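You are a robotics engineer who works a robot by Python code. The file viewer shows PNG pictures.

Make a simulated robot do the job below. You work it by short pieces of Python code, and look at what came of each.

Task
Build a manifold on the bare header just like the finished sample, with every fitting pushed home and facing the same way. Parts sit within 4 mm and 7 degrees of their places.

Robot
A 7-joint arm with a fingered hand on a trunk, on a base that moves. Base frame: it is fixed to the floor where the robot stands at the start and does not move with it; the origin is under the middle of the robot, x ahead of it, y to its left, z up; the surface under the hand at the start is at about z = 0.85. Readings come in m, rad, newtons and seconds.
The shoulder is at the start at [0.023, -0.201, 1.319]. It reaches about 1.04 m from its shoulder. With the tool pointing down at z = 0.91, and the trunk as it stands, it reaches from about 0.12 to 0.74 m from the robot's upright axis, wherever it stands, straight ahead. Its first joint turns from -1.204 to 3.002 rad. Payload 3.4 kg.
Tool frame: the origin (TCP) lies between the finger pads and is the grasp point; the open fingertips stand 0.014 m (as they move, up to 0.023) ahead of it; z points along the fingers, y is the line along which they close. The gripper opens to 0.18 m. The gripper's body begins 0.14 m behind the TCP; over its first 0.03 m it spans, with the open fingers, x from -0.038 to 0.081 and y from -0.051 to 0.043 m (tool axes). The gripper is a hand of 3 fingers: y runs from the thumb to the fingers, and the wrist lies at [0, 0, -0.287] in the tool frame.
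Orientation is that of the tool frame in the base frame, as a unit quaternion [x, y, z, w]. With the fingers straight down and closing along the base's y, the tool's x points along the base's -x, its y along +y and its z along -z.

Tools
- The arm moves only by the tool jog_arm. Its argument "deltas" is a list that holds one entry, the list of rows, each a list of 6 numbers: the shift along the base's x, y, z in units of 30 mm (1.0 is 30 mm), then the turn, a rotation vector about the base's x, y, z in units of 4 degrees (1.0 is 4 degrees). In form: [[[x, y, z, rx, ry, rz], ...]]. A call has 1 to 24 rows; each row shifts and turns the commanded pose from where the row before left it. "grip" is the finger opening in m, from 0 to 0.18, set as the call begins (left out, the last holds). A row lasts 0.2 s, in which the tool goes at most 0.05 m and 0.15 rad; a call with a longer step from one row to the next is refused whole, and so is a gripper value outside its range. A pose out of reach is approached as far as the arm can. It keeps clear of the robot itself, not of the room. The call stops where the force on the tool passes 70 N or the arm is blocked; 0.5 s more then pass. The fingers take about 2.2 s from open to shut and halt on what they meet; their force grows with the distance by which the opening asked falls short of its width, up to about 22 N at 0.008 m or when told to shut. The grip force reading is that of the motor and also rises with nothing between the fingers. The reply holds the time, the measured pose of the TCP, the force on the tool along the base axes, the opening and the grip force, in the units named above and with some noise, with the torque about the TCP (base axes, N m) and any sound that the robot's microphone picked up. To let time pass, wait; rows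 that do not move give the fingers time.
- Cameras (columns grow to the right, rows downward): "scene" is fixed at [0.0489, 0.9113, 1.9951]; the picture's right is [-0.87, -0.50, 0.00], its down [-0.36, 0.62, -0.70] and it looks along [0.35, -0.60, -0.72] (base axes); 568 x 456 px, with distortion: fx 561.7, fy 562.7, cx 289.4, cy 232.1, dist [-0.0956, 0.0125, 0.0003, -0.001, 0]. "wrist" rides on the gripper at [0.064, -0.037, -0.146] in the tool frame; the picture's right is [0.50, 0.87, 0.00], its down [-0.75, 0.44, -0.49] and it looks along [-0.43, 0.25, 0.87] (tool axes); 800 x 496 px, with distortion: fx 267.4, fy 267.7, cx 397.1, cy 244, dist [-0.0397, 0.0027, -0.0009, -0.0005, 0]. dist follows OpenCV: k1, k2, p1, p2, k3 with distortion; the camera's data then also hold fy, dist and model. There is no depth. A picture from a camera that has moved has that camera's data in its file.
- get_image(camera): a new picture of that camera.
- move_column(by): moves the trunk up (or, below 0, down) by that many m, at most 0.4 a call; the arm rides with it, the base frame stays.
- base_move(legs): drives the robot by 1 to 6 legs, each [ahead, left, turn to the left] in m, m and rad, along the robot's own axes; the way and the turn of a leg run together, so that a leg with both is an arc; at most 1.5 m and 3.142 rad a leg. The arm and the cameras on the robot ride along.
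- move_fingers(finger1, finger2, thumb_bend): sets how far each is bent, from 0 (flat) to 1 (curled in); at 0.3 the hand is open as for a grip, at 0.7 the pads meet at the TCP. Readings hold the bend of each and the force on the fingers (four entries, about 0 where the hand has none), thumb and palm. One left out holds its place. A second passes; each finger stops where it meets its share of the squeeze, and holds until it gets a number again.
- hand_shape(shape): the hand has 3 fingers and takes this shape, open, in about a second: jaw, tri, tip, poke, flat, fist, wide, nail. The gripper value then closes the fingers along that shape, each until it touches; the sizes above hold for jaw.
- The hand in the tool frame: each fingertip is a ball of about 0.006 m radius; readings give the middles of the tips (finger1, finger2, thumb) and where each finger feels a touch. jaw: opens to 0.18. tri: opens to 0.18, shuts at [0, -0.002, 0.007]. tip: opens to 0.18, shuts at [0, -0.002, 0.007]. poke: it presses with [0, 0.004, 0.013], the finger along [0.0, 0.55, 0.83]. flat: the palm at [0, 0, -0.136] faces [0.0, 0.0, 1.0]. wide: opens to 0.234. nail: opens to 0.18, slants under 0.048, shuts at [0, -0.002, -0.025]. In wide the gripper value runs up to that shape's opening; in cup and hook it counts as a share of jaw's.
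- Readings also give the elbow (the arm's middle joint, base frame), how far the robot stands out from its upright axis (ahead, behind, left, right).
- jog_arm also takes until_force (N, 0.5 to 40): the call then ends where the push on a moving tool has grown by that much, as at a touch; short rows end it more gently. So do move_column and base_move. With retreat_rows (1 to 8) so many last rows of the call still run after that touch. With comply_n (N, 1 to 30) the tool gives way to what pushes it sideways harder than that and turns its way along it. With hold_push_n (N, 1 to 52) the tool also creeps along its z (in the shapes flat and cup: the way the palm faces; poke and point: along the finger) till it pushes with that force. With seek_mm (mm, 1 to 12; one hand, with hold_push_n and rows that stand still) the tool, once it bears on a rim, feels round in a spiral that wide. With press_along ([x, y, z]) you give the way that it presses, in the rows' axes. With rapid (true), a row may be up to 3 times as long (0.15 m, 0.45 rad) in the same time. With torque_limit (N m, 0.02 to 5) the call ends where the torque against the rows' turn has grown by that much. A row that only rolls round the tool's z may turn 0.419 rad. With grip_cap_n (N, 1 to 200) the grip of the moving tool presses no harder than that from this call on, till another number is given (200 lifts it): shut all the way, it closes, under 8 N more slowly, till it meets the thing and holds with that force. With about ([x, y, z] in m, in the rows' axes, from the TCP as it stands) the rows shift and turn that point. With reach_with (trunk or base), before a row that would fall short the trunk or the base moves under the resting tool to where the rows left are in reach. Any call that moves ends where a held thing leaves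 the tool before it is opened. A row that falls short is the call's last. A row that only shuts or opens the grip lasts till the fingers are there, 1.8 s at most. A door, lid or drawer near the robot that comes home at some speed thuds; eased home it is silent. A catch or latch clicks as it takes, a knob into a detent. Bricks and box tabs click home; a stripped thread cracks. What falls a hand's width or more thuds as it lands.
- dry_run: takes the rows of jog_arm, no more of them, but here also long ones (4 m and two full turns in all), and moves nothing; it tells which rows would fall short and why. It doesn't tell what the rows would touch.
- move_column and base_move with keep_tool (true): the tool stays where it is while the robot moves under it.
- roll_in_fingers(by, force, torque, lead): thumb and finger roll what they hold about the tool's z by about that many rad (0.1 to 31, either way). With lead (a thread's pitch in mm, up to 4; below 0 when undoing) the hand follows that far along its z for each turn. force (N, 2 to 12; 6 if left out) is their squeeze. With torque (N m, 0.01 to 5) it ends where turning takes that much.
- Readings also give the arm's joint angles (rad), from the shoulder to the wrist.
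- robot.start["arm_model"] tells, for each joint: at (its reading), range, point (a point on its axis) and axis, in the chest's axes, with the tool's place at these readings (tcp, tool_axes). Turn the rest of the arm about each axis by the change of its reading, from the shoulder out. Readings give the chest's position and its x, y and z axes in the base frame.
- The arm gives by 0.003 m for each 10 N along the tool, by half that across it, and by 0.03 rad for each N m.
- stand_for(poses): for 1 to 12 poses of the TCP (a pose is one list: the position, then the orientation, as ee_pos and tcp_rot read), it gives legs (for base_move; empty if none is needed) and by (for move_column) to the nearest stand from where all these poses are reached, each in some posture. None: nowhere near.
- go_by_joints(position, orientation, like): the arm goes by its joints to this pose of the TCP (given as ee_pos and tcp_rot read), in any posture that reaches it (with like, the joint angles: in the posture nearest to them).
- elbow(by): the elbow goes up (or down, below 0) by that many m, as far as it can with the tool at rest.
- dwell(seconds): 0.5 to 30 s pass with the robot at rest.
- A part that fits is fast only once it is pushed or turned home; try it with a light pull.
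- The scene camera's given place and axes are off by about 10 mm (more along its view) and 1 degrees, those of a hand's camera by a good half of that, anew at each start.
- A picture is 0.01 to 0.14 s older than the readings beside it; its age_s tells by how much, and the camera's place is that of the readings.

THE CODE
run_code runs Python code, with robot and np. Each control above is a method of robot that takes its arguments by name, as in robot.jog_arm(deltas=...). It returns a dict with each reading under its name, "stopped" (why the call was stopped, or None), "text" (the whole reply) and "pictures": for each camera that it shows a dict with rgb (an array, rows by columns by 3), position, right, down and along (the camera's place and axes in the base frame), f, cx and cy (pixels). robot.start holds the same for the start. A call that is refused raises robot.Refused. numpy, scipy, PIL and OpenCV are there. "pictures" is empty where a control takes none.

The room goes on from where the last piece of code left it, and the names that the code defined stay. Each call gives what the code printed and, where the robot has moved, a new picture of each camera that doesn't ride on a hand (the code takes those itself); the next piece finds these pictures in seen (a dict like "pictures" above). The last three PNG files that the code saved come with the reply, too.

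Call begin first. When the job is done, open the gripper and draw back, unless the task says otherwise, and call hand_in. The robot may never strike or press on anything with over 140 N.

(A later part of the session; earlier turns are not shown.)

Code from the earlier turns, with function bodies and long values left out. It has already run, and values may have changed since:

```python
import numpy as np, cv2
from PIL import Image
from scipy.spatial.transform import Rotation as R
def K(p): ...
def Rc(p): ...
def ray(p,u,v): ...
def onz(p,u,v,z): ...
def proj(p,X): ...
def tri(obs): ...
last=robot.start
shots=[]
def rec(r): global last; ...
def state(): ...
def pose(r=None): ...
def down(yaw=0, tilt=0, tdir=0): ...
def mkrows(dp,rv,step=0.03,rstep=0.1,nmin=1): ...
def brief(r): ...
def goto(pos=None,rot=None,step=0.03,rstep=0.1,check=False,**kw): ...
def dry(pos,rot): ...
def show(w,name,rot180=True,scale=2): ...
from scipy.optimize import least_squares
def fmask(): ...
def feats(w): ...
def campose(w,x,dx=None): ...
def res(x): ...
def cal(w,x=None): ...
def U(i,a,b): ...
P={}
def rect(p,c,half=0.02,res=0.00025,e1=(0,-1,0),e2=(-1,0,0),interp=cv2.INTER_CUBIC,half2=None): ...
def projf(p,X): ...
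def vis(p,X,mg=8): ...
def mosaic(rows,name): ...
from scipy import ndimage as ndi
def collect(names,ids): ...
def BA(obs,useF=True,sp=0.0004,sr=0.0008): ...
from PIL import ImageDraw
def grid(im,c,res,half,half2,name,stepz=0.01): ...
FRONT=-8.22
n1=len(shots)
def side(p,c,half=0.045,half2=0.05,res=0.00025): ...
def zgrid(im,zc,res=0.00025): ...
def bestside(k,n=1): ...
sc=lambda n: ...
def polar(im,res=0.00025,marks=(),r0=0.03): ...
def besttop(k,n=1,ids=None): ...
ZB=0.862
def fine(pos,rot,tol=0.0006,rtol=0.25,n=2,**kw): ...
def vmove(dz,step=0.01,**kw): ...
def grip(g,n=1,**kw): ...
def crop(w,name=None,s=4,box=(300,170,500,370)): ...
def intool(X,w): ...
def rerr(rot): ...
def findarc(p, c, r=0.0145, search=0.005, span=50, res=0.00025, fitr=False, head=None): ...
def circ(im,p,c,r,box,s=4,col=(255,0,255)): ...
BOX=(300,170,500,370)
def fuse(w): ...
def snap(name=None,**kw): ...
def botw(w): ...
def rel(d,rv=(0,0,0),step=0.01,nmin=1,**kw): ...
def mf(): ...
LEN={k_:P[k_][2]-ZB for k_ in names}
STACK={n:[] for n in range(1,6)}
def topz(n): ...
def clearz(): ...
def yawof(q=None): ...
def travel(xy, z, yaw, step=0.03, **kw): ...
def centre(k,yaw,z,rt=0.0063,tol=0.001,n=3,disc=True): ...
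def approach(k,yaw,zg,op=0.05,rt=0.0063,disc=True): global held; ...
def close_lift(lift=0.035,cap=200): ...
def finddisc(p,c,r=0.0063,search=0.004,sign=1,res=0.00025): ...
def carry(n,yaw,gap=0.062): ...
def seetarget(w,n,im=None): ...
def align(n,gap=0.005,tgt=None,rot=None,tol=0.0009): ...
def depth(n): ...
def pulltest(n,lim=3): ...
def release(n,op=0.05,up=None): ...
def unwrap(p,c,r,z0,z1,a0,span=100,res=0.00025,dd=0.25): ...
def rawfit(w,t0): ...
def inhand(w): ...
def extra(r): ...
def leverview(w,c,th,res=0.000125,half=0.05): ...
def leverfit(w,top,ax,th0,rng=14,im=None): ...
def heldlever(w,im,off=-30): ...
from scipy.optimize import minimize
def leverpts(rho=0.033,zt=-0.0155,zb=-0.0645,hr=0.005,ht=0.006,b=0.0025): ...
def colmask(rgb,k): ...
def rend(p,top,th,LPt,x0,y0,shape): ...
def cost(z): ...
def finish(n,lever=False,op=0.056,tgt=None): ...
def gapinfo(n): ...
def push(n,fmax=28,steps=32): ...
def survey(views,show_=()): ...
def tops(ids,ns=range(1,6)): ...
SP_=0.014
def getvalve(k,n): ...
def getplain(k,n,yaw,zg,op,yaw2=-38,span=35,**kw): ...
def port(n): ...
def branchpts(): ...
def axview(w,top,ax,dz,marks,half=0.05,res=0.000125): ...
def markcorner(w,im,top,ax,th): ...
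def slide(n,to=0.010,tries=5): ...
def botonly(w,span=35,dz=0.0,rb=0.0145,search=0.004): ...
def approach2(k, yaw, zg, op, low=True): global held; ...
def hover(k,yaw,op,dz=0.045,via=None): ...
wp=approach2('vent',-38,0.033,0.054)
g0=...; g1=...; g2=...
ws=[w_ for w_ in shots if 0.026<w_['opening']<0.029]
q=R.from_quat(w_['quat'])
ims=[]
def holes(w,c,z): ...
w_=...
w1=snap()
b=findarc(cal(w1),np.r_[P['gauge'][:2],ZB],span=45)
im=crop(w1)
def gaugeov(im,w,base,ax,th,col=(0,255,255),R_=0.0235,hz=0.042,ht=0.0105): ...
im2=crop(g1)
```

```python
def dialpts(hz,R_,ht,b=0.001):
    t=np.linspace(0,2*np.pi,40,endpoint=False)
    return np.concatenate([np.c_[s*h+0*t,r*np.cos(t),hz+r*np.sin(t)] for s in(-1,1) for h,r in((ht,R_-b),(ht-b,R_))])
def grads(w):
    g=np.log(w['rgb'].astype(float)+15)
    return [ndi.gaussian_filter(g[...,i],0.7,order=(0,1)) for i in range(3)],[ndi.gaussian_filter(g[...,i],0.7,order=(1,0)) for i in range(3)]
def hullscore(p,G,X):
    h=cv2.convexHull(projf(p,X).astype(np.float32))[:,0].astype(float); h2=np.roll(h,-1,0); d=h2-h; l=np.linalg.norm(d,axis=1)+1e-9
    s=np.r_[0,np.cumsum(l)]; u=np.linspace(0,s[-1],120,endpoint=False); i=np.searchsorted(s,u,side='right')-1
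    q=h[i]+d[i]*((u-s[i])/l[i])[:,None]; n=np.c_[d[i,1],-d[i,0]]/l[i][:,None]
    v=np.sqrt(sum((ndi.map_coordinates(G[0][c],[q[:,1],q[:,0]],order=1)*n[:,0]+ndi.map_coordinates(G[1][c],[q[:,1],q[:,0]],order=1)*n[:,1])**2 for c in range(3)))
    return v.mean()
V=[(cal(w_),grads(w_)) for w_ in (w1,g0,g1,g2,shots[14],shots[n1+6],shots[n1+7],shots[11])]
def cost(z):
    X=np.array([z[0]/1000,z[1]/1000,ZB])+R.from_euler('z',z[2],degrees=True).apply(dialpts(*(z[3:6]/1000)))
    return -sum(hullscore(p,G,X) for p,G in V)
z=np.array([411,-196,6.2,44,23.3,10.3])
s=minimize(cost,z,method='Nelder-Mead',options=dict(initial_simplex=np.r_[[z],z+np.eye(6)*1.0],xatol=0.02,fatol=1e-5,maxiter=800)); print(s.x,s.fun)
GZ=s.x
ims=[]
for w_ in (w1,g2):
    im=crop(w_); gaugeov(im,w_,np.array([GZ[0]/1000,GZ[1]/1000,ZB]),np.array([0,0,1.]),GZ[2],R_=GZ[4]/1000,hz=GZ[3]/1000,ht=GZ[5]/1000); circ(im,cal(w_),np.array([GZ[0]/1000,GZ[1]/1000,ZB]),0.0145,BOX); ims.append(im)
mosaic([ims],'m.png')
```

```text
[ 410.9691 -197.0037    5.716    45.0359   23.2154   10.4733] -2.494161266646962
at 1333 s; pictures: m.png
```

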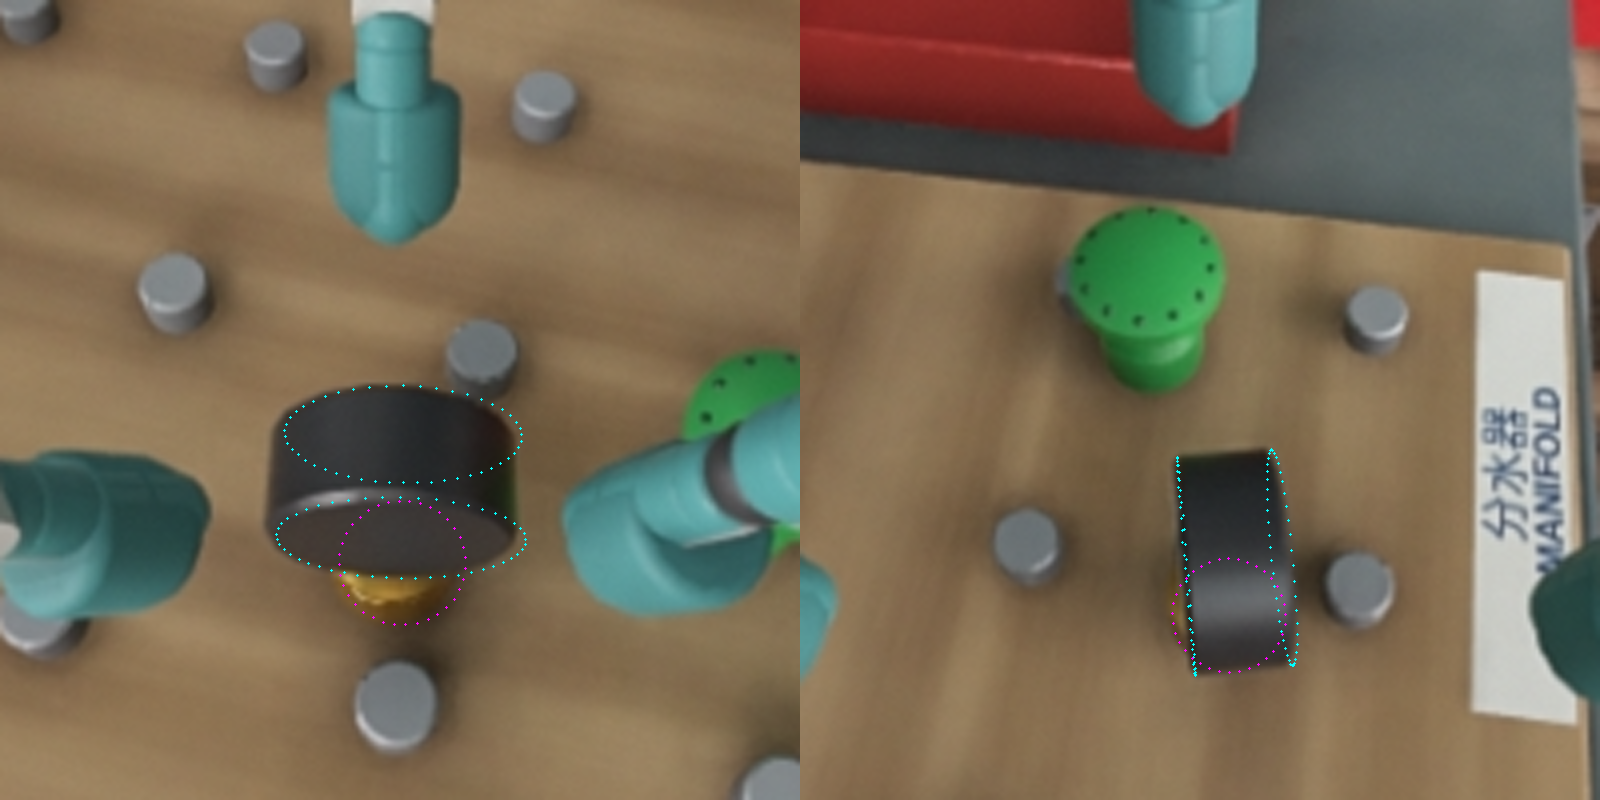

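```python
LEN['gauge']=0.068; DP=dialpts(GZ[3]/1000,GZ[4]/1000,GZ[5]/1000)
P['gauge']=np.array([GZ[0]/1000,GZ[1]/1000,0.93])
def fitdial(w,base,th,ax=np.array([0,0,1.])):
    p=cal(w);G=grads(w); Rt=R.align_vectors([ax],[[0,0,1]])[0]
    f=lambda z:-hullscore(p,G,base+[z[0]/1000,z[1]/1000,0]+(Rt*R.from_euler('z',z[2],degrees=True)).apply(DP))
    best=min(([a,b,th] for a in np.arange(-4,4.1,1) for b in np.arange(-4,4.1,1)),key=f)
    z=np.array(best,float)
    s=minimize(f,z,method='Nelder-Mead',options=dict(initial_simplex=np.r_[[z],z+np.diag([.5,.5,2])],xatol=0.02,fatol=1e-5))
    return base+[s.x[0]/1000,s.x[1]/1000,0],s.x[2],-s.fun
base0=np.r_[P['gauge'][:2],ZB]
for i in range(3):
    w=snap(); c,th,sc_=fitdial(w,base0,5.7); d=(c-w['tcp'])[:2]; print(c,th,sc_,d*1000)
    if np.linalg.norm(d)<0.001 or i==2: break
    rel(np.r_[d*0.6,0],nmin=2)
r=vmove(0.90-pose()[0][2],step=0.004,until_force=2.5); print(brief(r))
for i in range(3):
    w=snap(); c,th,sc_=fitdial(w,base0,5.7); d=(c-w['tcp'])[:2]; print(c,th,sc_,d*1000)
    if np.linalg.norm(d)<0.001 or i==2: break
    rel(np.r_[d*0.6,0],nmin=2)
a=crop(w)
r=vmove(0.8795-pose()[0][2],step=0.002,until_force=2.5); print(brief(r))
w=snap(); c,th,sc_=fitdial(w,base0,5.7); print(c,th,sc_,(c-w['tcp'])*1000,last['mean force'])
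b=crop(w); gaugeov(b,w,c,np.array([0,0,1.]),th,R_=GZ[4]/1000,hz=GZ[3]/1000,ht=GZ[5]/1000); circ(b,cal(w),c,0.0145,BOX)
mosaic([[a,b]],'m.png')
```

```text
[ 0.4112 -0.195   0.862 ] 5.774777203193548 0.34220567509980765 [ 0.6862 -0.0262]
t=1336.7 pos=[ 0.4104 -0.1961  0.9   ] F=[0.3, 1.2, 0.1] T=[0.02, 0.0, 0.02] op=0.0637 gf=0.0 stop=None
[ 0.4111 -0.1966  0.862 ] 6.360844160234148 0.27901637529441387 [ 1.1174 -0.9609]
[ 0.4107 -0.1969  0.862 ] 6.174059478792235 0.280648526139566 [-0.0331  0.1119]
t=1340.7 pos=[ 0.4106 -0.1968  0.8797] F=[0.0, -0.7, -0.7] T=[-0.02, 0.0, 0.0] op=0.0637 gf=0.1 stop=None
[ 0.4106 -0.1966  0.862 ] 5.525343562123617 0.3097475315419706 [ -0.0686   0.1759 -17.7648] [-0.14, -0.01, 0.09]
at 1341 s; pictures: scene, m.png
```

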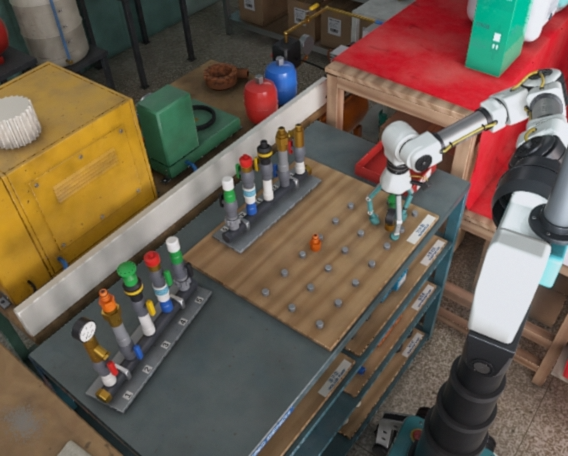

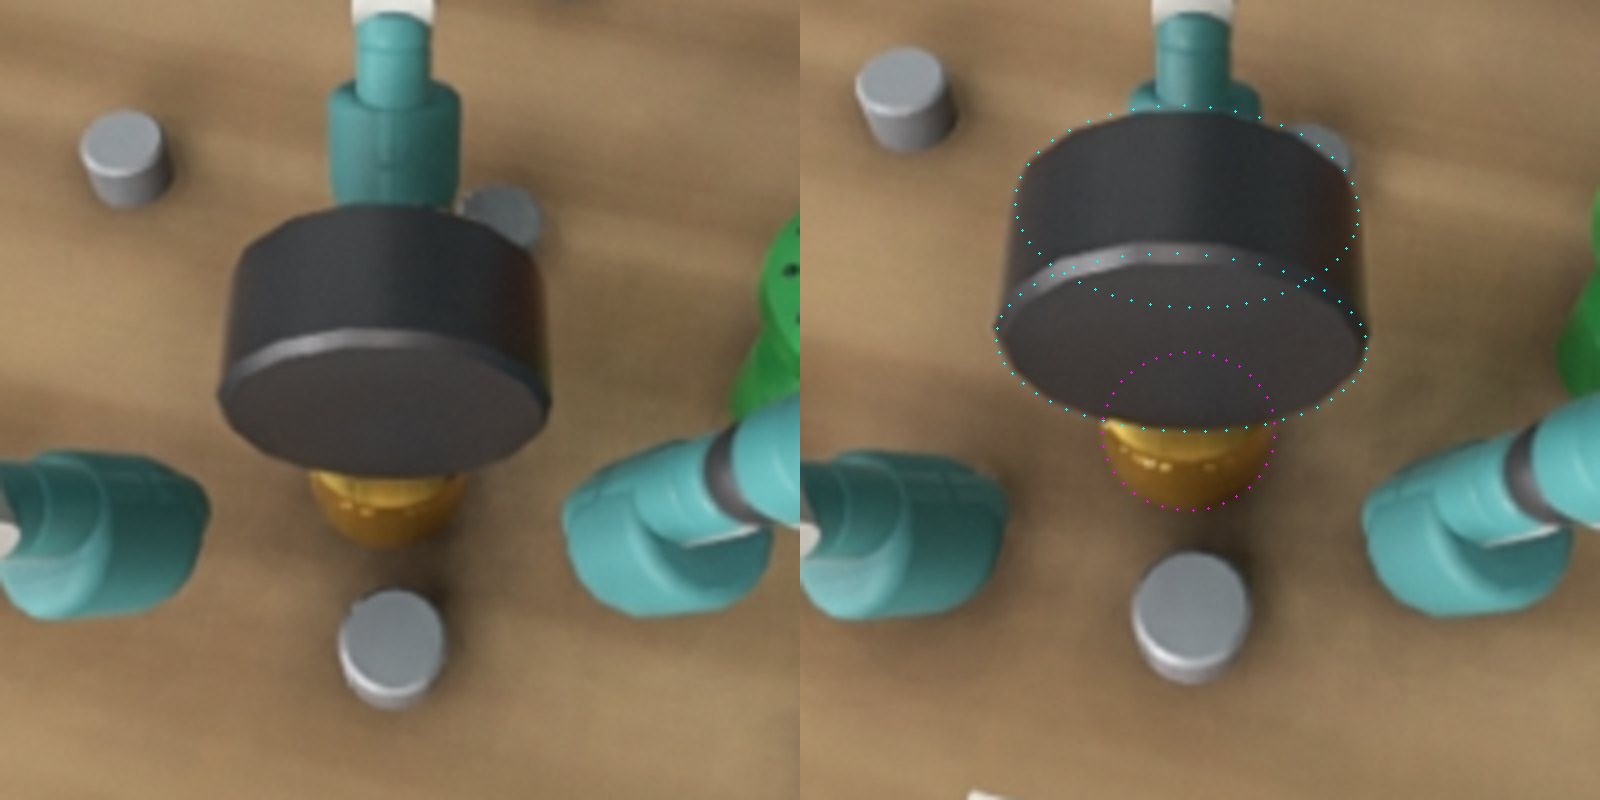

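```python
held=dict(k='gauge',L=0.068,ztop=ZB+0.068-w['tcp'][2],wpre=w,b=intool(c,w))
r=grip(0.0); print(brief(r),r['fingertips'],r.get('touch'),r['finger forces'])
def gaugehand(w):
    q=R.from_quat(w['quat']); bt,im=botonly(w,span=35,search=0.003)
    base=w['tcp']+q.apply(bt); th0=yawof(q)+held.get('off',30); ax=np.array([0,0,1.])
    for it in range(2):
        cc=base+ax*0.045
        c,th,sc_=fitdial(w,cc-ax*0.045,th0,ax); cc=c+ax*0.045
        ax=(cc-base)/np.linalg.norm(cc-base); th0=th
    held['off']=th-yawof(q); held['ax']=ax
    print('face',round(th,1),'score',round(sc_,2),'tilt',np.round(np.degrees(ax[:2]),1))
    gaugeov(im,w,base,ax,th,R_=GZ[4]/1000,hz=GZ[3]/1000,ht=GZ[5]/1000)
    return bt,im
w=snap(); bt,a=gaugehand(w)
mosaic([[a]],'m.png')
```

```text
t=1343.3 pos=[ 0.4107 -0.1966  0.8794] F=[-0.3, 1.1, 0.2] T=[-0.03, -0.01, 0.02] op=0.0249 gf=14.9 stop=None [[0.0158, 0.0093, 0.0067], [-0.0154, 0.0093, 0.0061], [0.0006, -0.0167, 0.0057]] [[0.0131, 0.008, 0.0075], [-0.0116, 0.008, 0.0062], [0.0005, -0.0133, 0.0063]] [13.8, 14.8, 0.0, 0.1, 15.4, 0.0]
bot [ 0.4  0.8 17.8] q [0.09 1.   0.24]
face 6.7 score 0.32 tilt [1.2 0.5]
at 1344 s; pictures: scene, m.png
```

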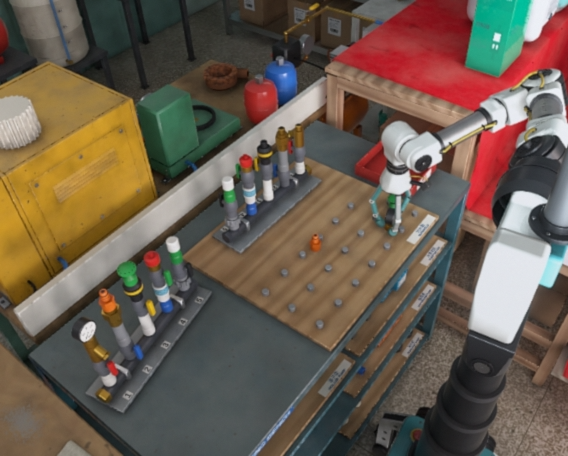

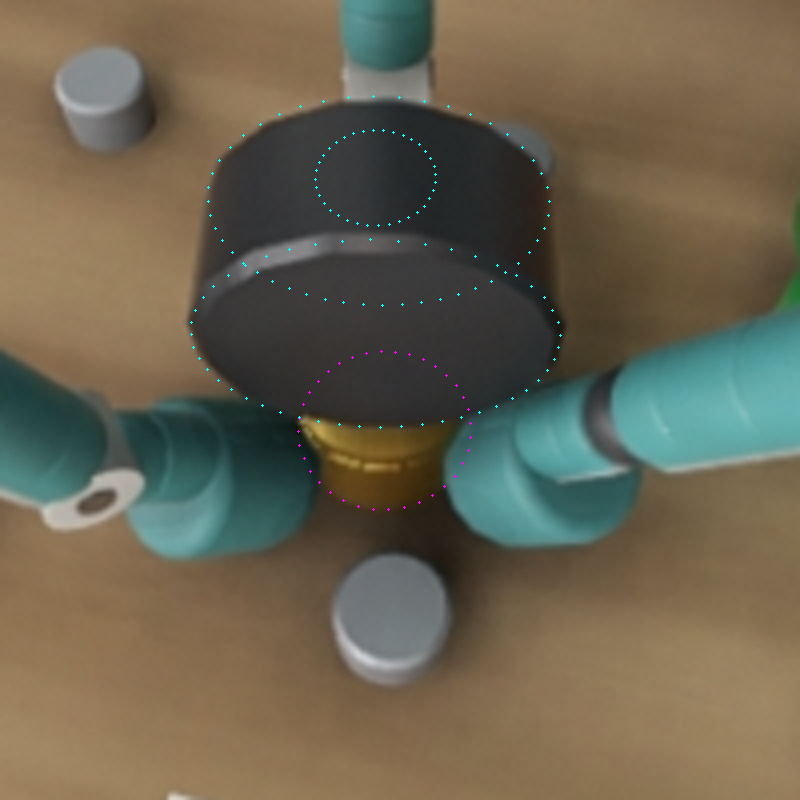

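```python
r=vmove(0.02,step=0.003); r=vmove(0.015,step=0.006)
w=snap(); print(brief(last)); bt,a=gaugehand(w); held['b']=bt
assert np.degrees(np.hypot(*held['ax'][:2]))<5
w=carry(1,FRONT-held['off']+0.4); bt,c=gaugehand(w); f=seetarget(w,1,c); print(yawof())
mosaic([[a,c]],'m.png')
```

```text
t=1347.3 pos=[ 0.4115 -0.1974  0.9159] F=[0.7, 0.4, -0.6] T=[-0.03, 0.02, -0.02] op=0.025 gf=22.5 stop=None
bot [ 0.2  1.1 17.8] q [0.06 1.   0.3 ]
face 7.6 score 0.33 tilt [1.1 0.7]
bot [ 0.5  1.4 17.8] q [0.16 0.83 0.26]
face -9.2 score 0.34 tilt [1.8 0.1]
target (array([ 0.1, -0.7,  0. ]), array([0.0064, 0.0002, 1.    , 0.3425]))
-39.2602599307351
at 1355 s; pictures: scene, m.png
```

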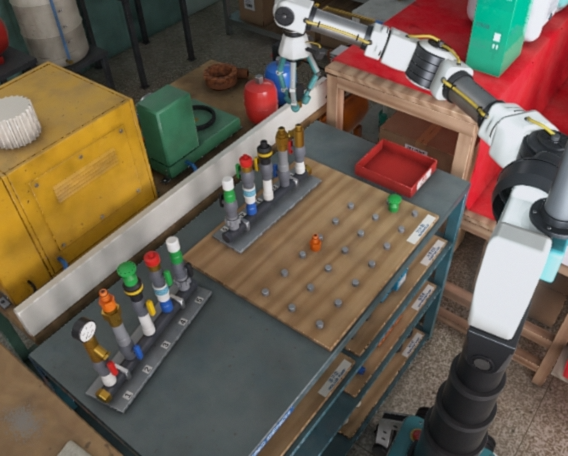

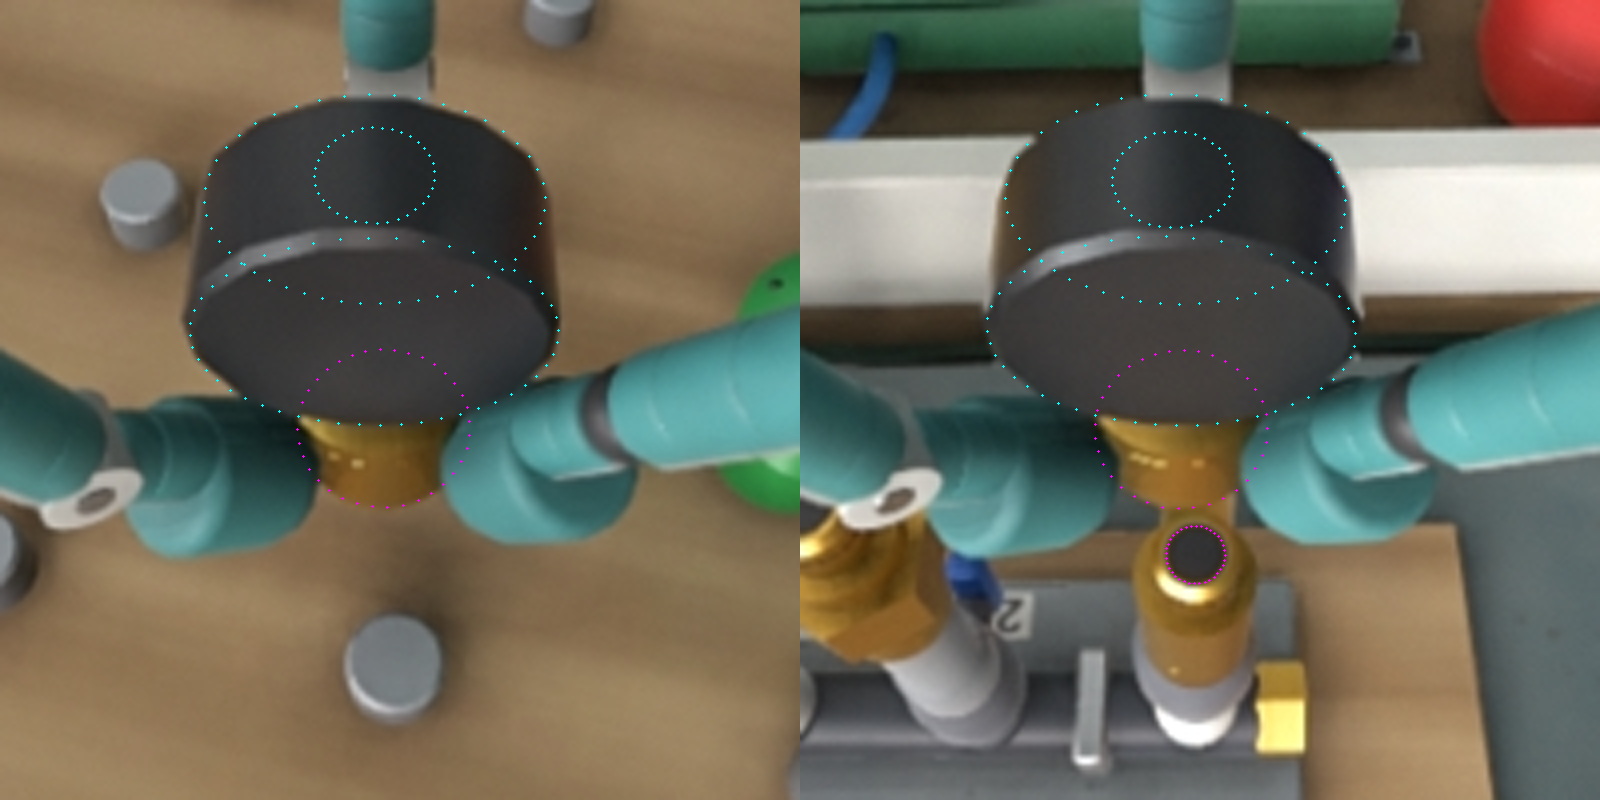

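```python
held['b']=np.array([0.0002,0.0014,0.0178])
w=align(1); ok=slide(1); w=snap(); bt,a=gaugehand(w)
if ok:
    h=push(1)
    if h and pulltest(1,lim=3.5):
        r=grip(0.06); w=snap(); print(last['mean force'])
        c,th,sc_=fitdial(w,port(1)-[0,0,SP_],FRONT); print(c-port(1),th,sc_,(c-w['tcp'])*1000)
        b=crop(w); gaugeov(b,w,c,np.array([0,0,1.]),th,R_=GZ[4]/1000,hz=GZ[3]/1000,ht=GZ[5]/1000)
        mosaic([[a,b]],'m.png')
else: mosaic([[a]],'m.png')
```

```text
align err [ 1.6 -1.6  0.3]
 align err [-0.2  0.5  0.3]
slide depth 10.1 F [ 0.4   0.34 -0.89] T [-0.03, -0.02, 0.0] False {}
bot [ 1.9  0.  17.8] q [0.07 1.   0.57]
face -8.4 score 0.4 tilt [ 3.2 -1.2]
push 11.0:-1.2 11.9:-1.1 13.0:-1.0 15.1:-1.0 16.6:0.5 16.9:3.1 16.8:5.3{'heard': 'snap'} 17.0:7.1
pull True [-0.49  0.12 -5.61] depth 17.0 -> 15.9
[-0.1, -0.07, 0.21]
[-0.0016  0.0001 -0.014 ] -6.778522273974268 0.34702384383733853 [ -0.3583   1.8999 -16.2092]
at 1387 s; pictures: scene, m.png
```

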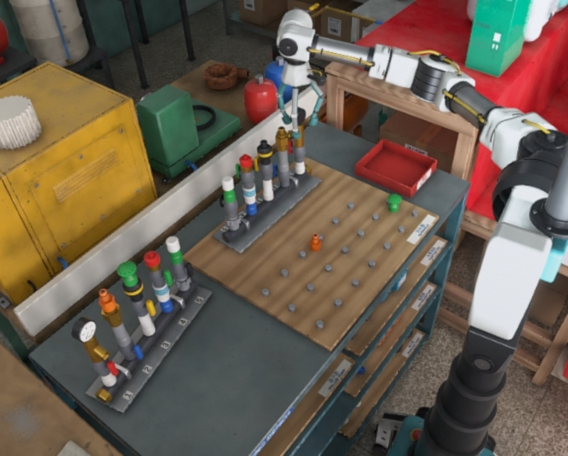

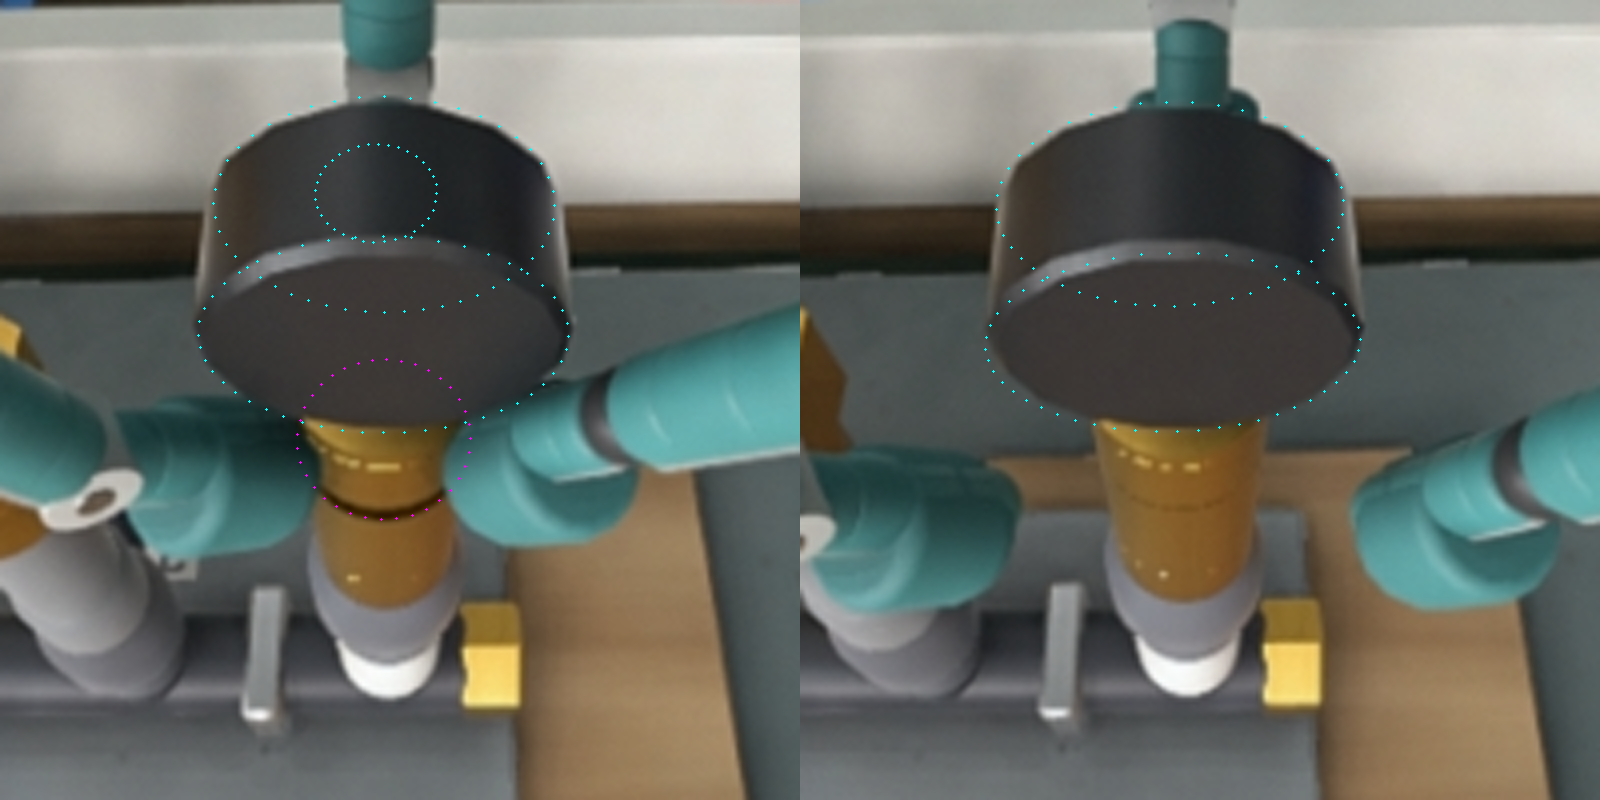

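```python
STACK[1].append('gauge')
rel([0,0.0013,0],nmin=2)
r=vmove(topz(1)+0.045-pose()[0][2],step=0.004,until_force=2.5); print(brief(r),extra(r))
assert not r['stopped']
w=snap(); print(fitdial(w,np.r_[port(1)[:2],topz(1)-0.068],FRONT))
LEN['sprk']=0.047
w1=hover('sprk',-23,0.056)
s,n_,ph=holes(w1,P['sprk'],0.905); print(s,n_,ph,w1['tcp'])
for i in range(3):
    d=s[:2]-w1['tcp'][:2]
    if np.linalg.norm(d)<0.001: break
    rel(np.r_[d*0.6,0],nmin=2); w1=snap(); s,n_,ph=holes(w1,P['sprk'],0.905); print(s,n_,ph,w1['tcp'])
r=vmove(0.8795-pose()[0][2],step=0.003,until_force=2.5); print(brief(r))
wp=snap(); s,n_,ph=holes(wp,P['sprk'],0.905); print(s,n_,ph,wp['tcp'],last['mean force'])
mosaic([[crop(wp)]],'m.png')
```

```text
Traceback (most recent call last):
  File "code93", line 4, in <module>
    r=vmove(topz(1)+0.045-pose()[0][2],step=0.004,until_force=2.5); print(brief(r),extra(r))
  File "code24", line 12, in vmove
    return rec(robot.jog_arm(deltas=[rows],**kw))
               ~~~~~~~~~~~~~^^^^^^^^^^^^^^^^^^^^
Refused: the rows must be a list of 1 to 24 entries
at 1387 s; pictures: scene
```

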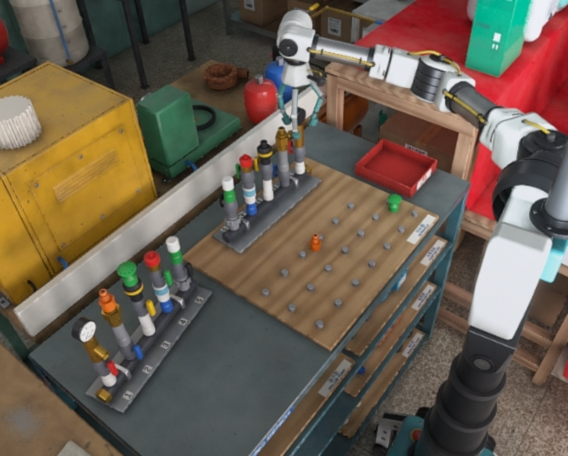

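```python
print(STACK)
def vmove(dz,step=0.01,**kw):
    rows=mkrows(np.array([0,0,dz]),np.zeros(3),step)
    for i in range(0,len(rows),24):
        r=rec(robot.jog_arm(deltas=[rows[i:i+24]],**kw))
        if r['stopped']: break
    return r
r=vmove(topz(1)+0.045-pose()[0][2],step=0.004,until_force=2.5); print(brief(r),extra(r))
assert not r['stopped']
w=snap(); print(fitdial(w,np.r_[port(1)[:2],topz(1)-0.068],FRONT))
LEN['sprk']=0.047
w1=hover('sprk',-23,0.056)
s,n_,ph=holes(w1,P['sprk'],0.905); print(s,n_,ph,w1['tcp'])
for i in range(3):
    d=s[:2]-w1['tcp'][:2]
    if np.linalg.norm(d)<0.001: break
    rel(np.r_[d*0.6,0],nmin=2); w1=snap(); s,n_,ph=holes(w1,P['sprk'],0.905); print(s,n_,ph,w1['tcp'])
r=vmove(0.8795-pose()[0][2],step=0.003,until_force=2.5); print(brief(r))
wp=snap(); s,n_,ph=holes(wp,P['sprk'],0.905); print(s,n_,ph,wp['tcp'],last['mean force'])
mosaic([[crop(wp)]],'m.png')
```

```text
{1: ['wshort', 'vred', 'strainer', 'gauge'], 2: ['vblue', 'glong', 'hex'], 3: ['wlong', 'vyellow', 'reg'], 4: ['bcoup', 'filter', 'vgreen', 'vent'], 5: ['union', 'vblack', 'gcoup', 'cap']}
t=1393.6 pos=[ 0.7334 -0.2523  1.1746] F=[0.1, -0.5, -0.2] T=[0.0, 0.02, 0.01] op=0.0592 gf=0.1 stop=None {}
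(array([ 0.7349, -0.2527,  1.0607]), np.float64(-8.24302815350174), np.float64(0.24035277424368526))
[ 0.4322 -0.2734  0.0168] 12 -3.772559966703529 [ 0.431  -0.2746  0.9554]
[ 0.4324 -0.2743  0.0167] 12 -3.850343549149706 [ 0.4324 -0.2744  0.9551]
t=1408.0 pos=[ 0.4327 -0.2745  0.8801] F=[-0.8, -0.4, -0.8] T=[0.01, 0.02, 0.02] op=0.055 gf=0.1 stop=None
[ 0.4334 -0.2738  0.0169] 11 -3.8307078353428996 [ 0.4332 -0.2734  0.8795] [0.44, -0.18, -0.09]
at 1409 s; pictures: scene, m.png
```

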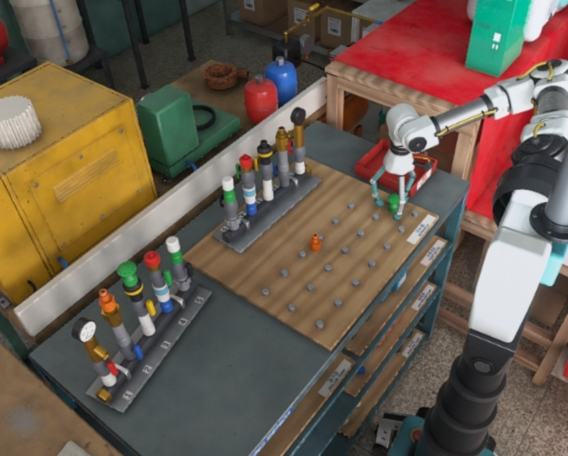

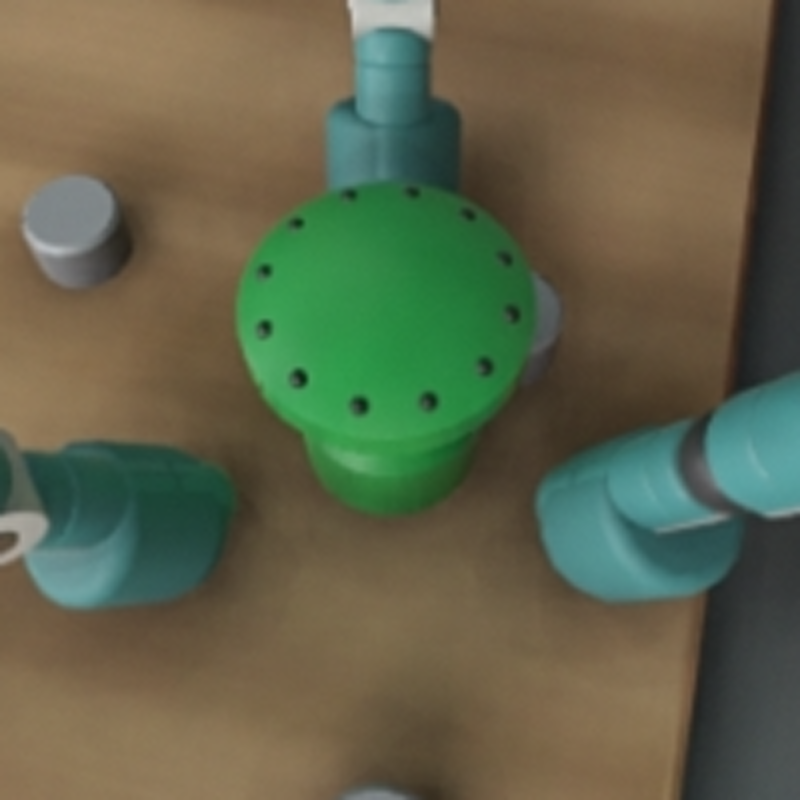

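```python
held=dict(k='sprk',L=0.047,ztop=ZB+0.047-wp['tcp'][2],wpre=wp,b=np.zeros(3))
bt,a=botonly(wp,span=45); print('expected',intool(np.r_[s[:2],ZB],wp)*1000)
def sprkhand(w):
    bt,im=botonly(w,span=35,search=0.003); q=R.from_quat(w['quat']); base=w['tcp']+q.apply(bt)
    s,n_,ph=holes(w,base,base[2]+0.043); print('holes',n_,round(ph,1),'tilt',np.round(np.degrees((s[:2]-base[:2])/0.043),1),'r',s[2]); return bt,im,ph
w=close_lift(); bt,b,ph=sprkhand(w); held['b']=bt
w=carry(3,yawof()+FRONT-ph); bt,c,ph=sprkhand(w)
mosaic([[b,c]],'m.png')
```

```text
bot [ 0.5 -0.8 17.5] q [0.09 1.   0.28]
expected [-0.4384 -0.3852 17.51  ]
closed t=1410.2 pos=[ 0.4329 -0.2745  0.88  ] F=[0.0, -0.3, -0.8] T=[-0.02, 0.0, 0.0] op=0.0253 gf=19.3 stop=None [16.6, 16.2, 0.0, 0.1, 17.8, 0.0] {}
lift t=1412.1 pos=[ 0.4324 -0.2743  0.899 ] F=[0.9, 0.4, -0.4] T=[0.0, -0.02, 0.0] op=0.0254 gf=15.3 stop=None {}
t=1413.5 pos=[ 0.4323 -0.2749  0.9149] F=[0.4, 0.7, 0.2] T=[-0.02, -0.02, 0.01] op=0.0254 gf=15.6 stop=None [15.0, 14.7, 0.1, 0.1, 15.9, 0.0] [0.27, 0.3, -0.03] {}
bot [-1.2  1.3 17.5] q [0.16 1.   0.27]
holes 5 8.1 tilt [-3.6  0.9] r 0.01942939356524066
bot [-1.3 -0.3 17.5] q [0.23 0.95 0.37]
holes 8 6.0 tilt [-3.5  1.3] r 0.019738150290040474
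at 1423 s; pictures: scene, m.png
```

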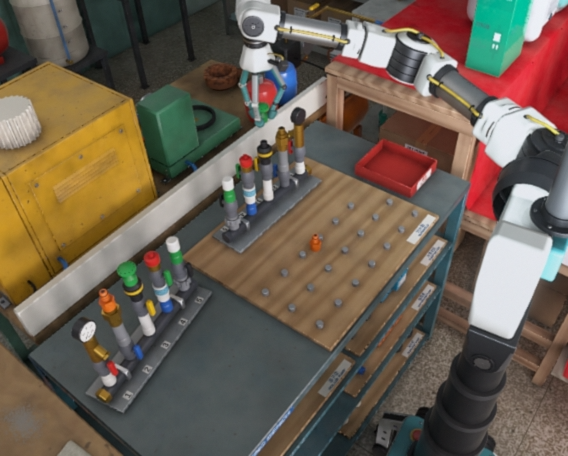

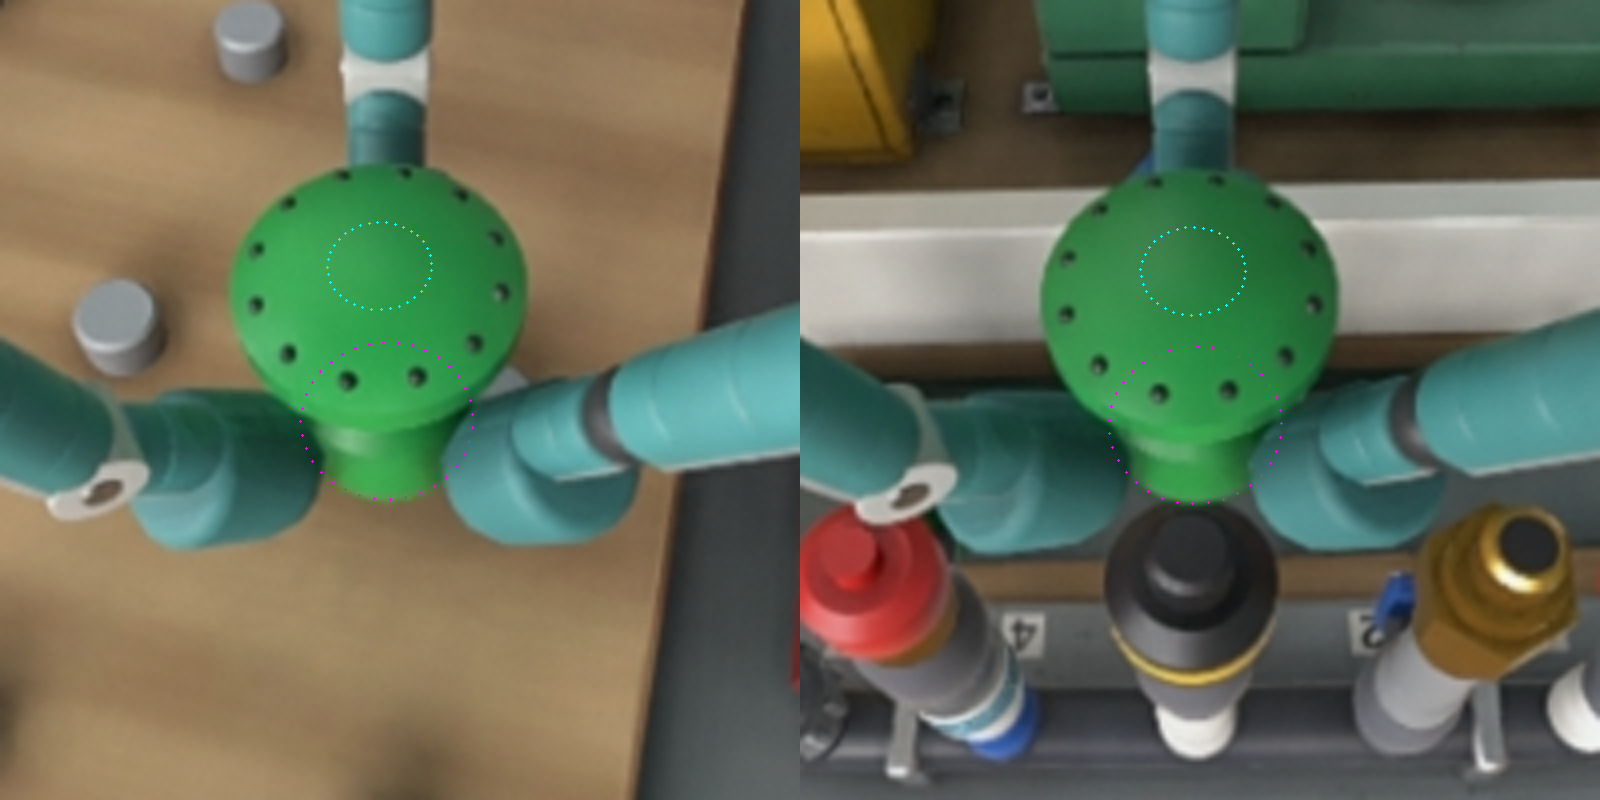

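```python
def holes(w,c,z):
    res=0.0001; im=rect(cal(w),np.r_[c[:2],z],0.03,res).astype(float); g=im[...,1]
    d=ndi.gaussian_filter(g,12)-ndi.gaussian_filter(g,4)
    yy,xx=np.mgrid[:601,:601]; rr=np.hypot(yy-300,xx-300)*res
    green=ndi.binary_erosion(ndi.binary_fill_holes((g-im[...,0]>20)&(g-im[...,2]>20)),iterations=4)
    H=ndi.gaussian_filter(g,5,order=(2,0))*ndi.gaussian_filter(g,5,order=(0,2))-ndi.gaussian_filter(g,5,order=(1,1))**2
    pk=(H==ndi.maximum_filter(H,41))&(d>8)&green&(rr<0.021)&(rr>0.012)&(H>0.25*H[green&(d>8)].max())
    yy,xx=np.nonzero(pk); X=np.c_[c[0]-(yy-300)*res,c[1]-(xx-300)*res]
    s=least_squares(lambda z_:np.r_[np.linalg.norm(X-z_[:2],axis=1)-z_[2],3*(z_[2]-0.0168)],[c[0],c[1],0.017],loss='soft_l1',f_scale=0.0003).x
    ok=np.abs(np.linalg.norm(X-s[:2],axis=1)-s[2])<0.0008
    a=np.arctan2(*(X[ok]-s[:2]).T[::-1]); ph=np.degrees(np.angle(np.exp(12j*a).mean()))/12
    return s,ok.sum(),ph
goto(pose()[0],down(-27.4),rstep=0.05)
w=snap(); bt,c,ph=sprkhand(w)
held['b']=np.array([-0.0016,0.0004,0.0175])
if abs(ph-FRONT)<3:
    w=finish(3,op=0.056)
    if w is not None: print(holes(w,port(3),topz(3)-0.004),port(3))
```

```text
bot [-1.1 -0.3 17.5] q [0.24 0.95 0.38]
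holes 7 -8.1 tilt [1.3 0.4] r 0.01684249979970718
 align err [ 0.5  0.6 -0.5]
slide depth 9.3 F [ 0.8   0.35 -0.17] T [0.0, -0.05, 0.02] False {}
push 9.9:-0.1 10.9:-0.1 12.9:0.2 16.2:0.6 16.7:0.6 17.2:2.4 17.5:4.1{'heard': 'snap'} 17.6:6.7 17.8:7.8
pull True [-0.4   0.91 -4.09] depth 17.8 -> 16.5
released t=1454.1 pos=[ 0.7551 -0.1034  1.1781] F=[0.5, 0.0, 0.9] T=[-0.01, 0.01, 0.01] op=0.0566 gf=0.1 stop=None {} {}
target (array([ 1.1, -3.1,  0. ]), array([0.0063, 0.0008, 0.8958, 0.0167]))
(array([ 0.756 , -0.1052,  0.0168]), np.int64(7), np.float64(-9.094221429983747)) [ 0.757  -0.1044  1.1396]
at 1455 s; pictures: scene, m.png
```

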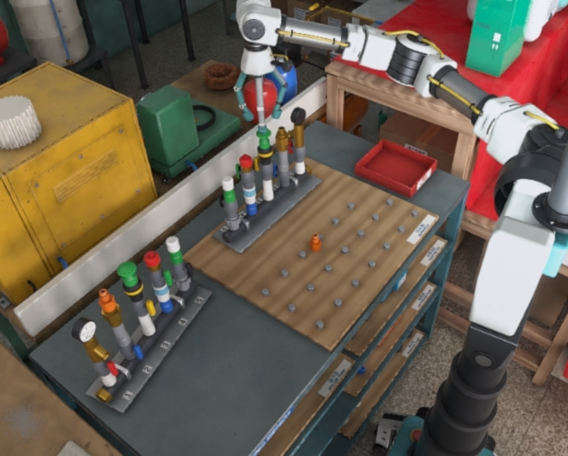

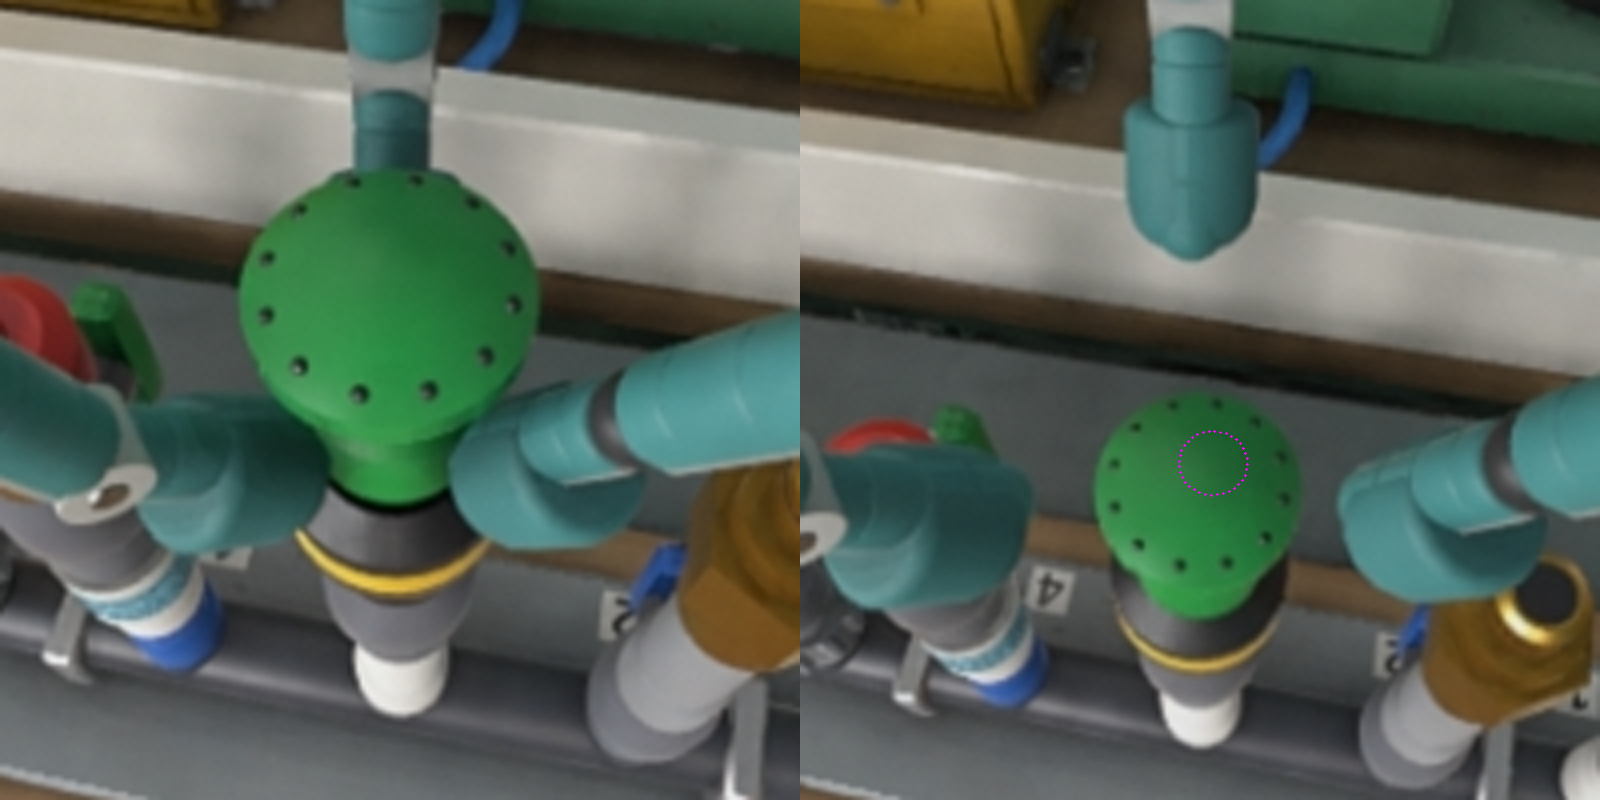

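```python
a=approach('orange',-27,0.029,op=0.048,rt=0.004)
wp=held['wpre']; t=finddisc(cal(wp),P['orange'],r=0.004)[0]
mosaic([[a,axview(wp,t,np.array([0,0,1.]),0.021,[33+60*i for i in range(6)],half=0.03,res=0.000075)]],'m.png')
```

```text
centre err [-0.3 -0.4  1.5] [-0.4  0.  -0.2]
 centre err [-0.5 -1.2  1. ] [ 0.   0.2 -0.3]
 centre err [-0.3 -0.2 -1.2] [ 0.   0.2 -0.3]
at 1466 s; pictures: scene, m.png
```

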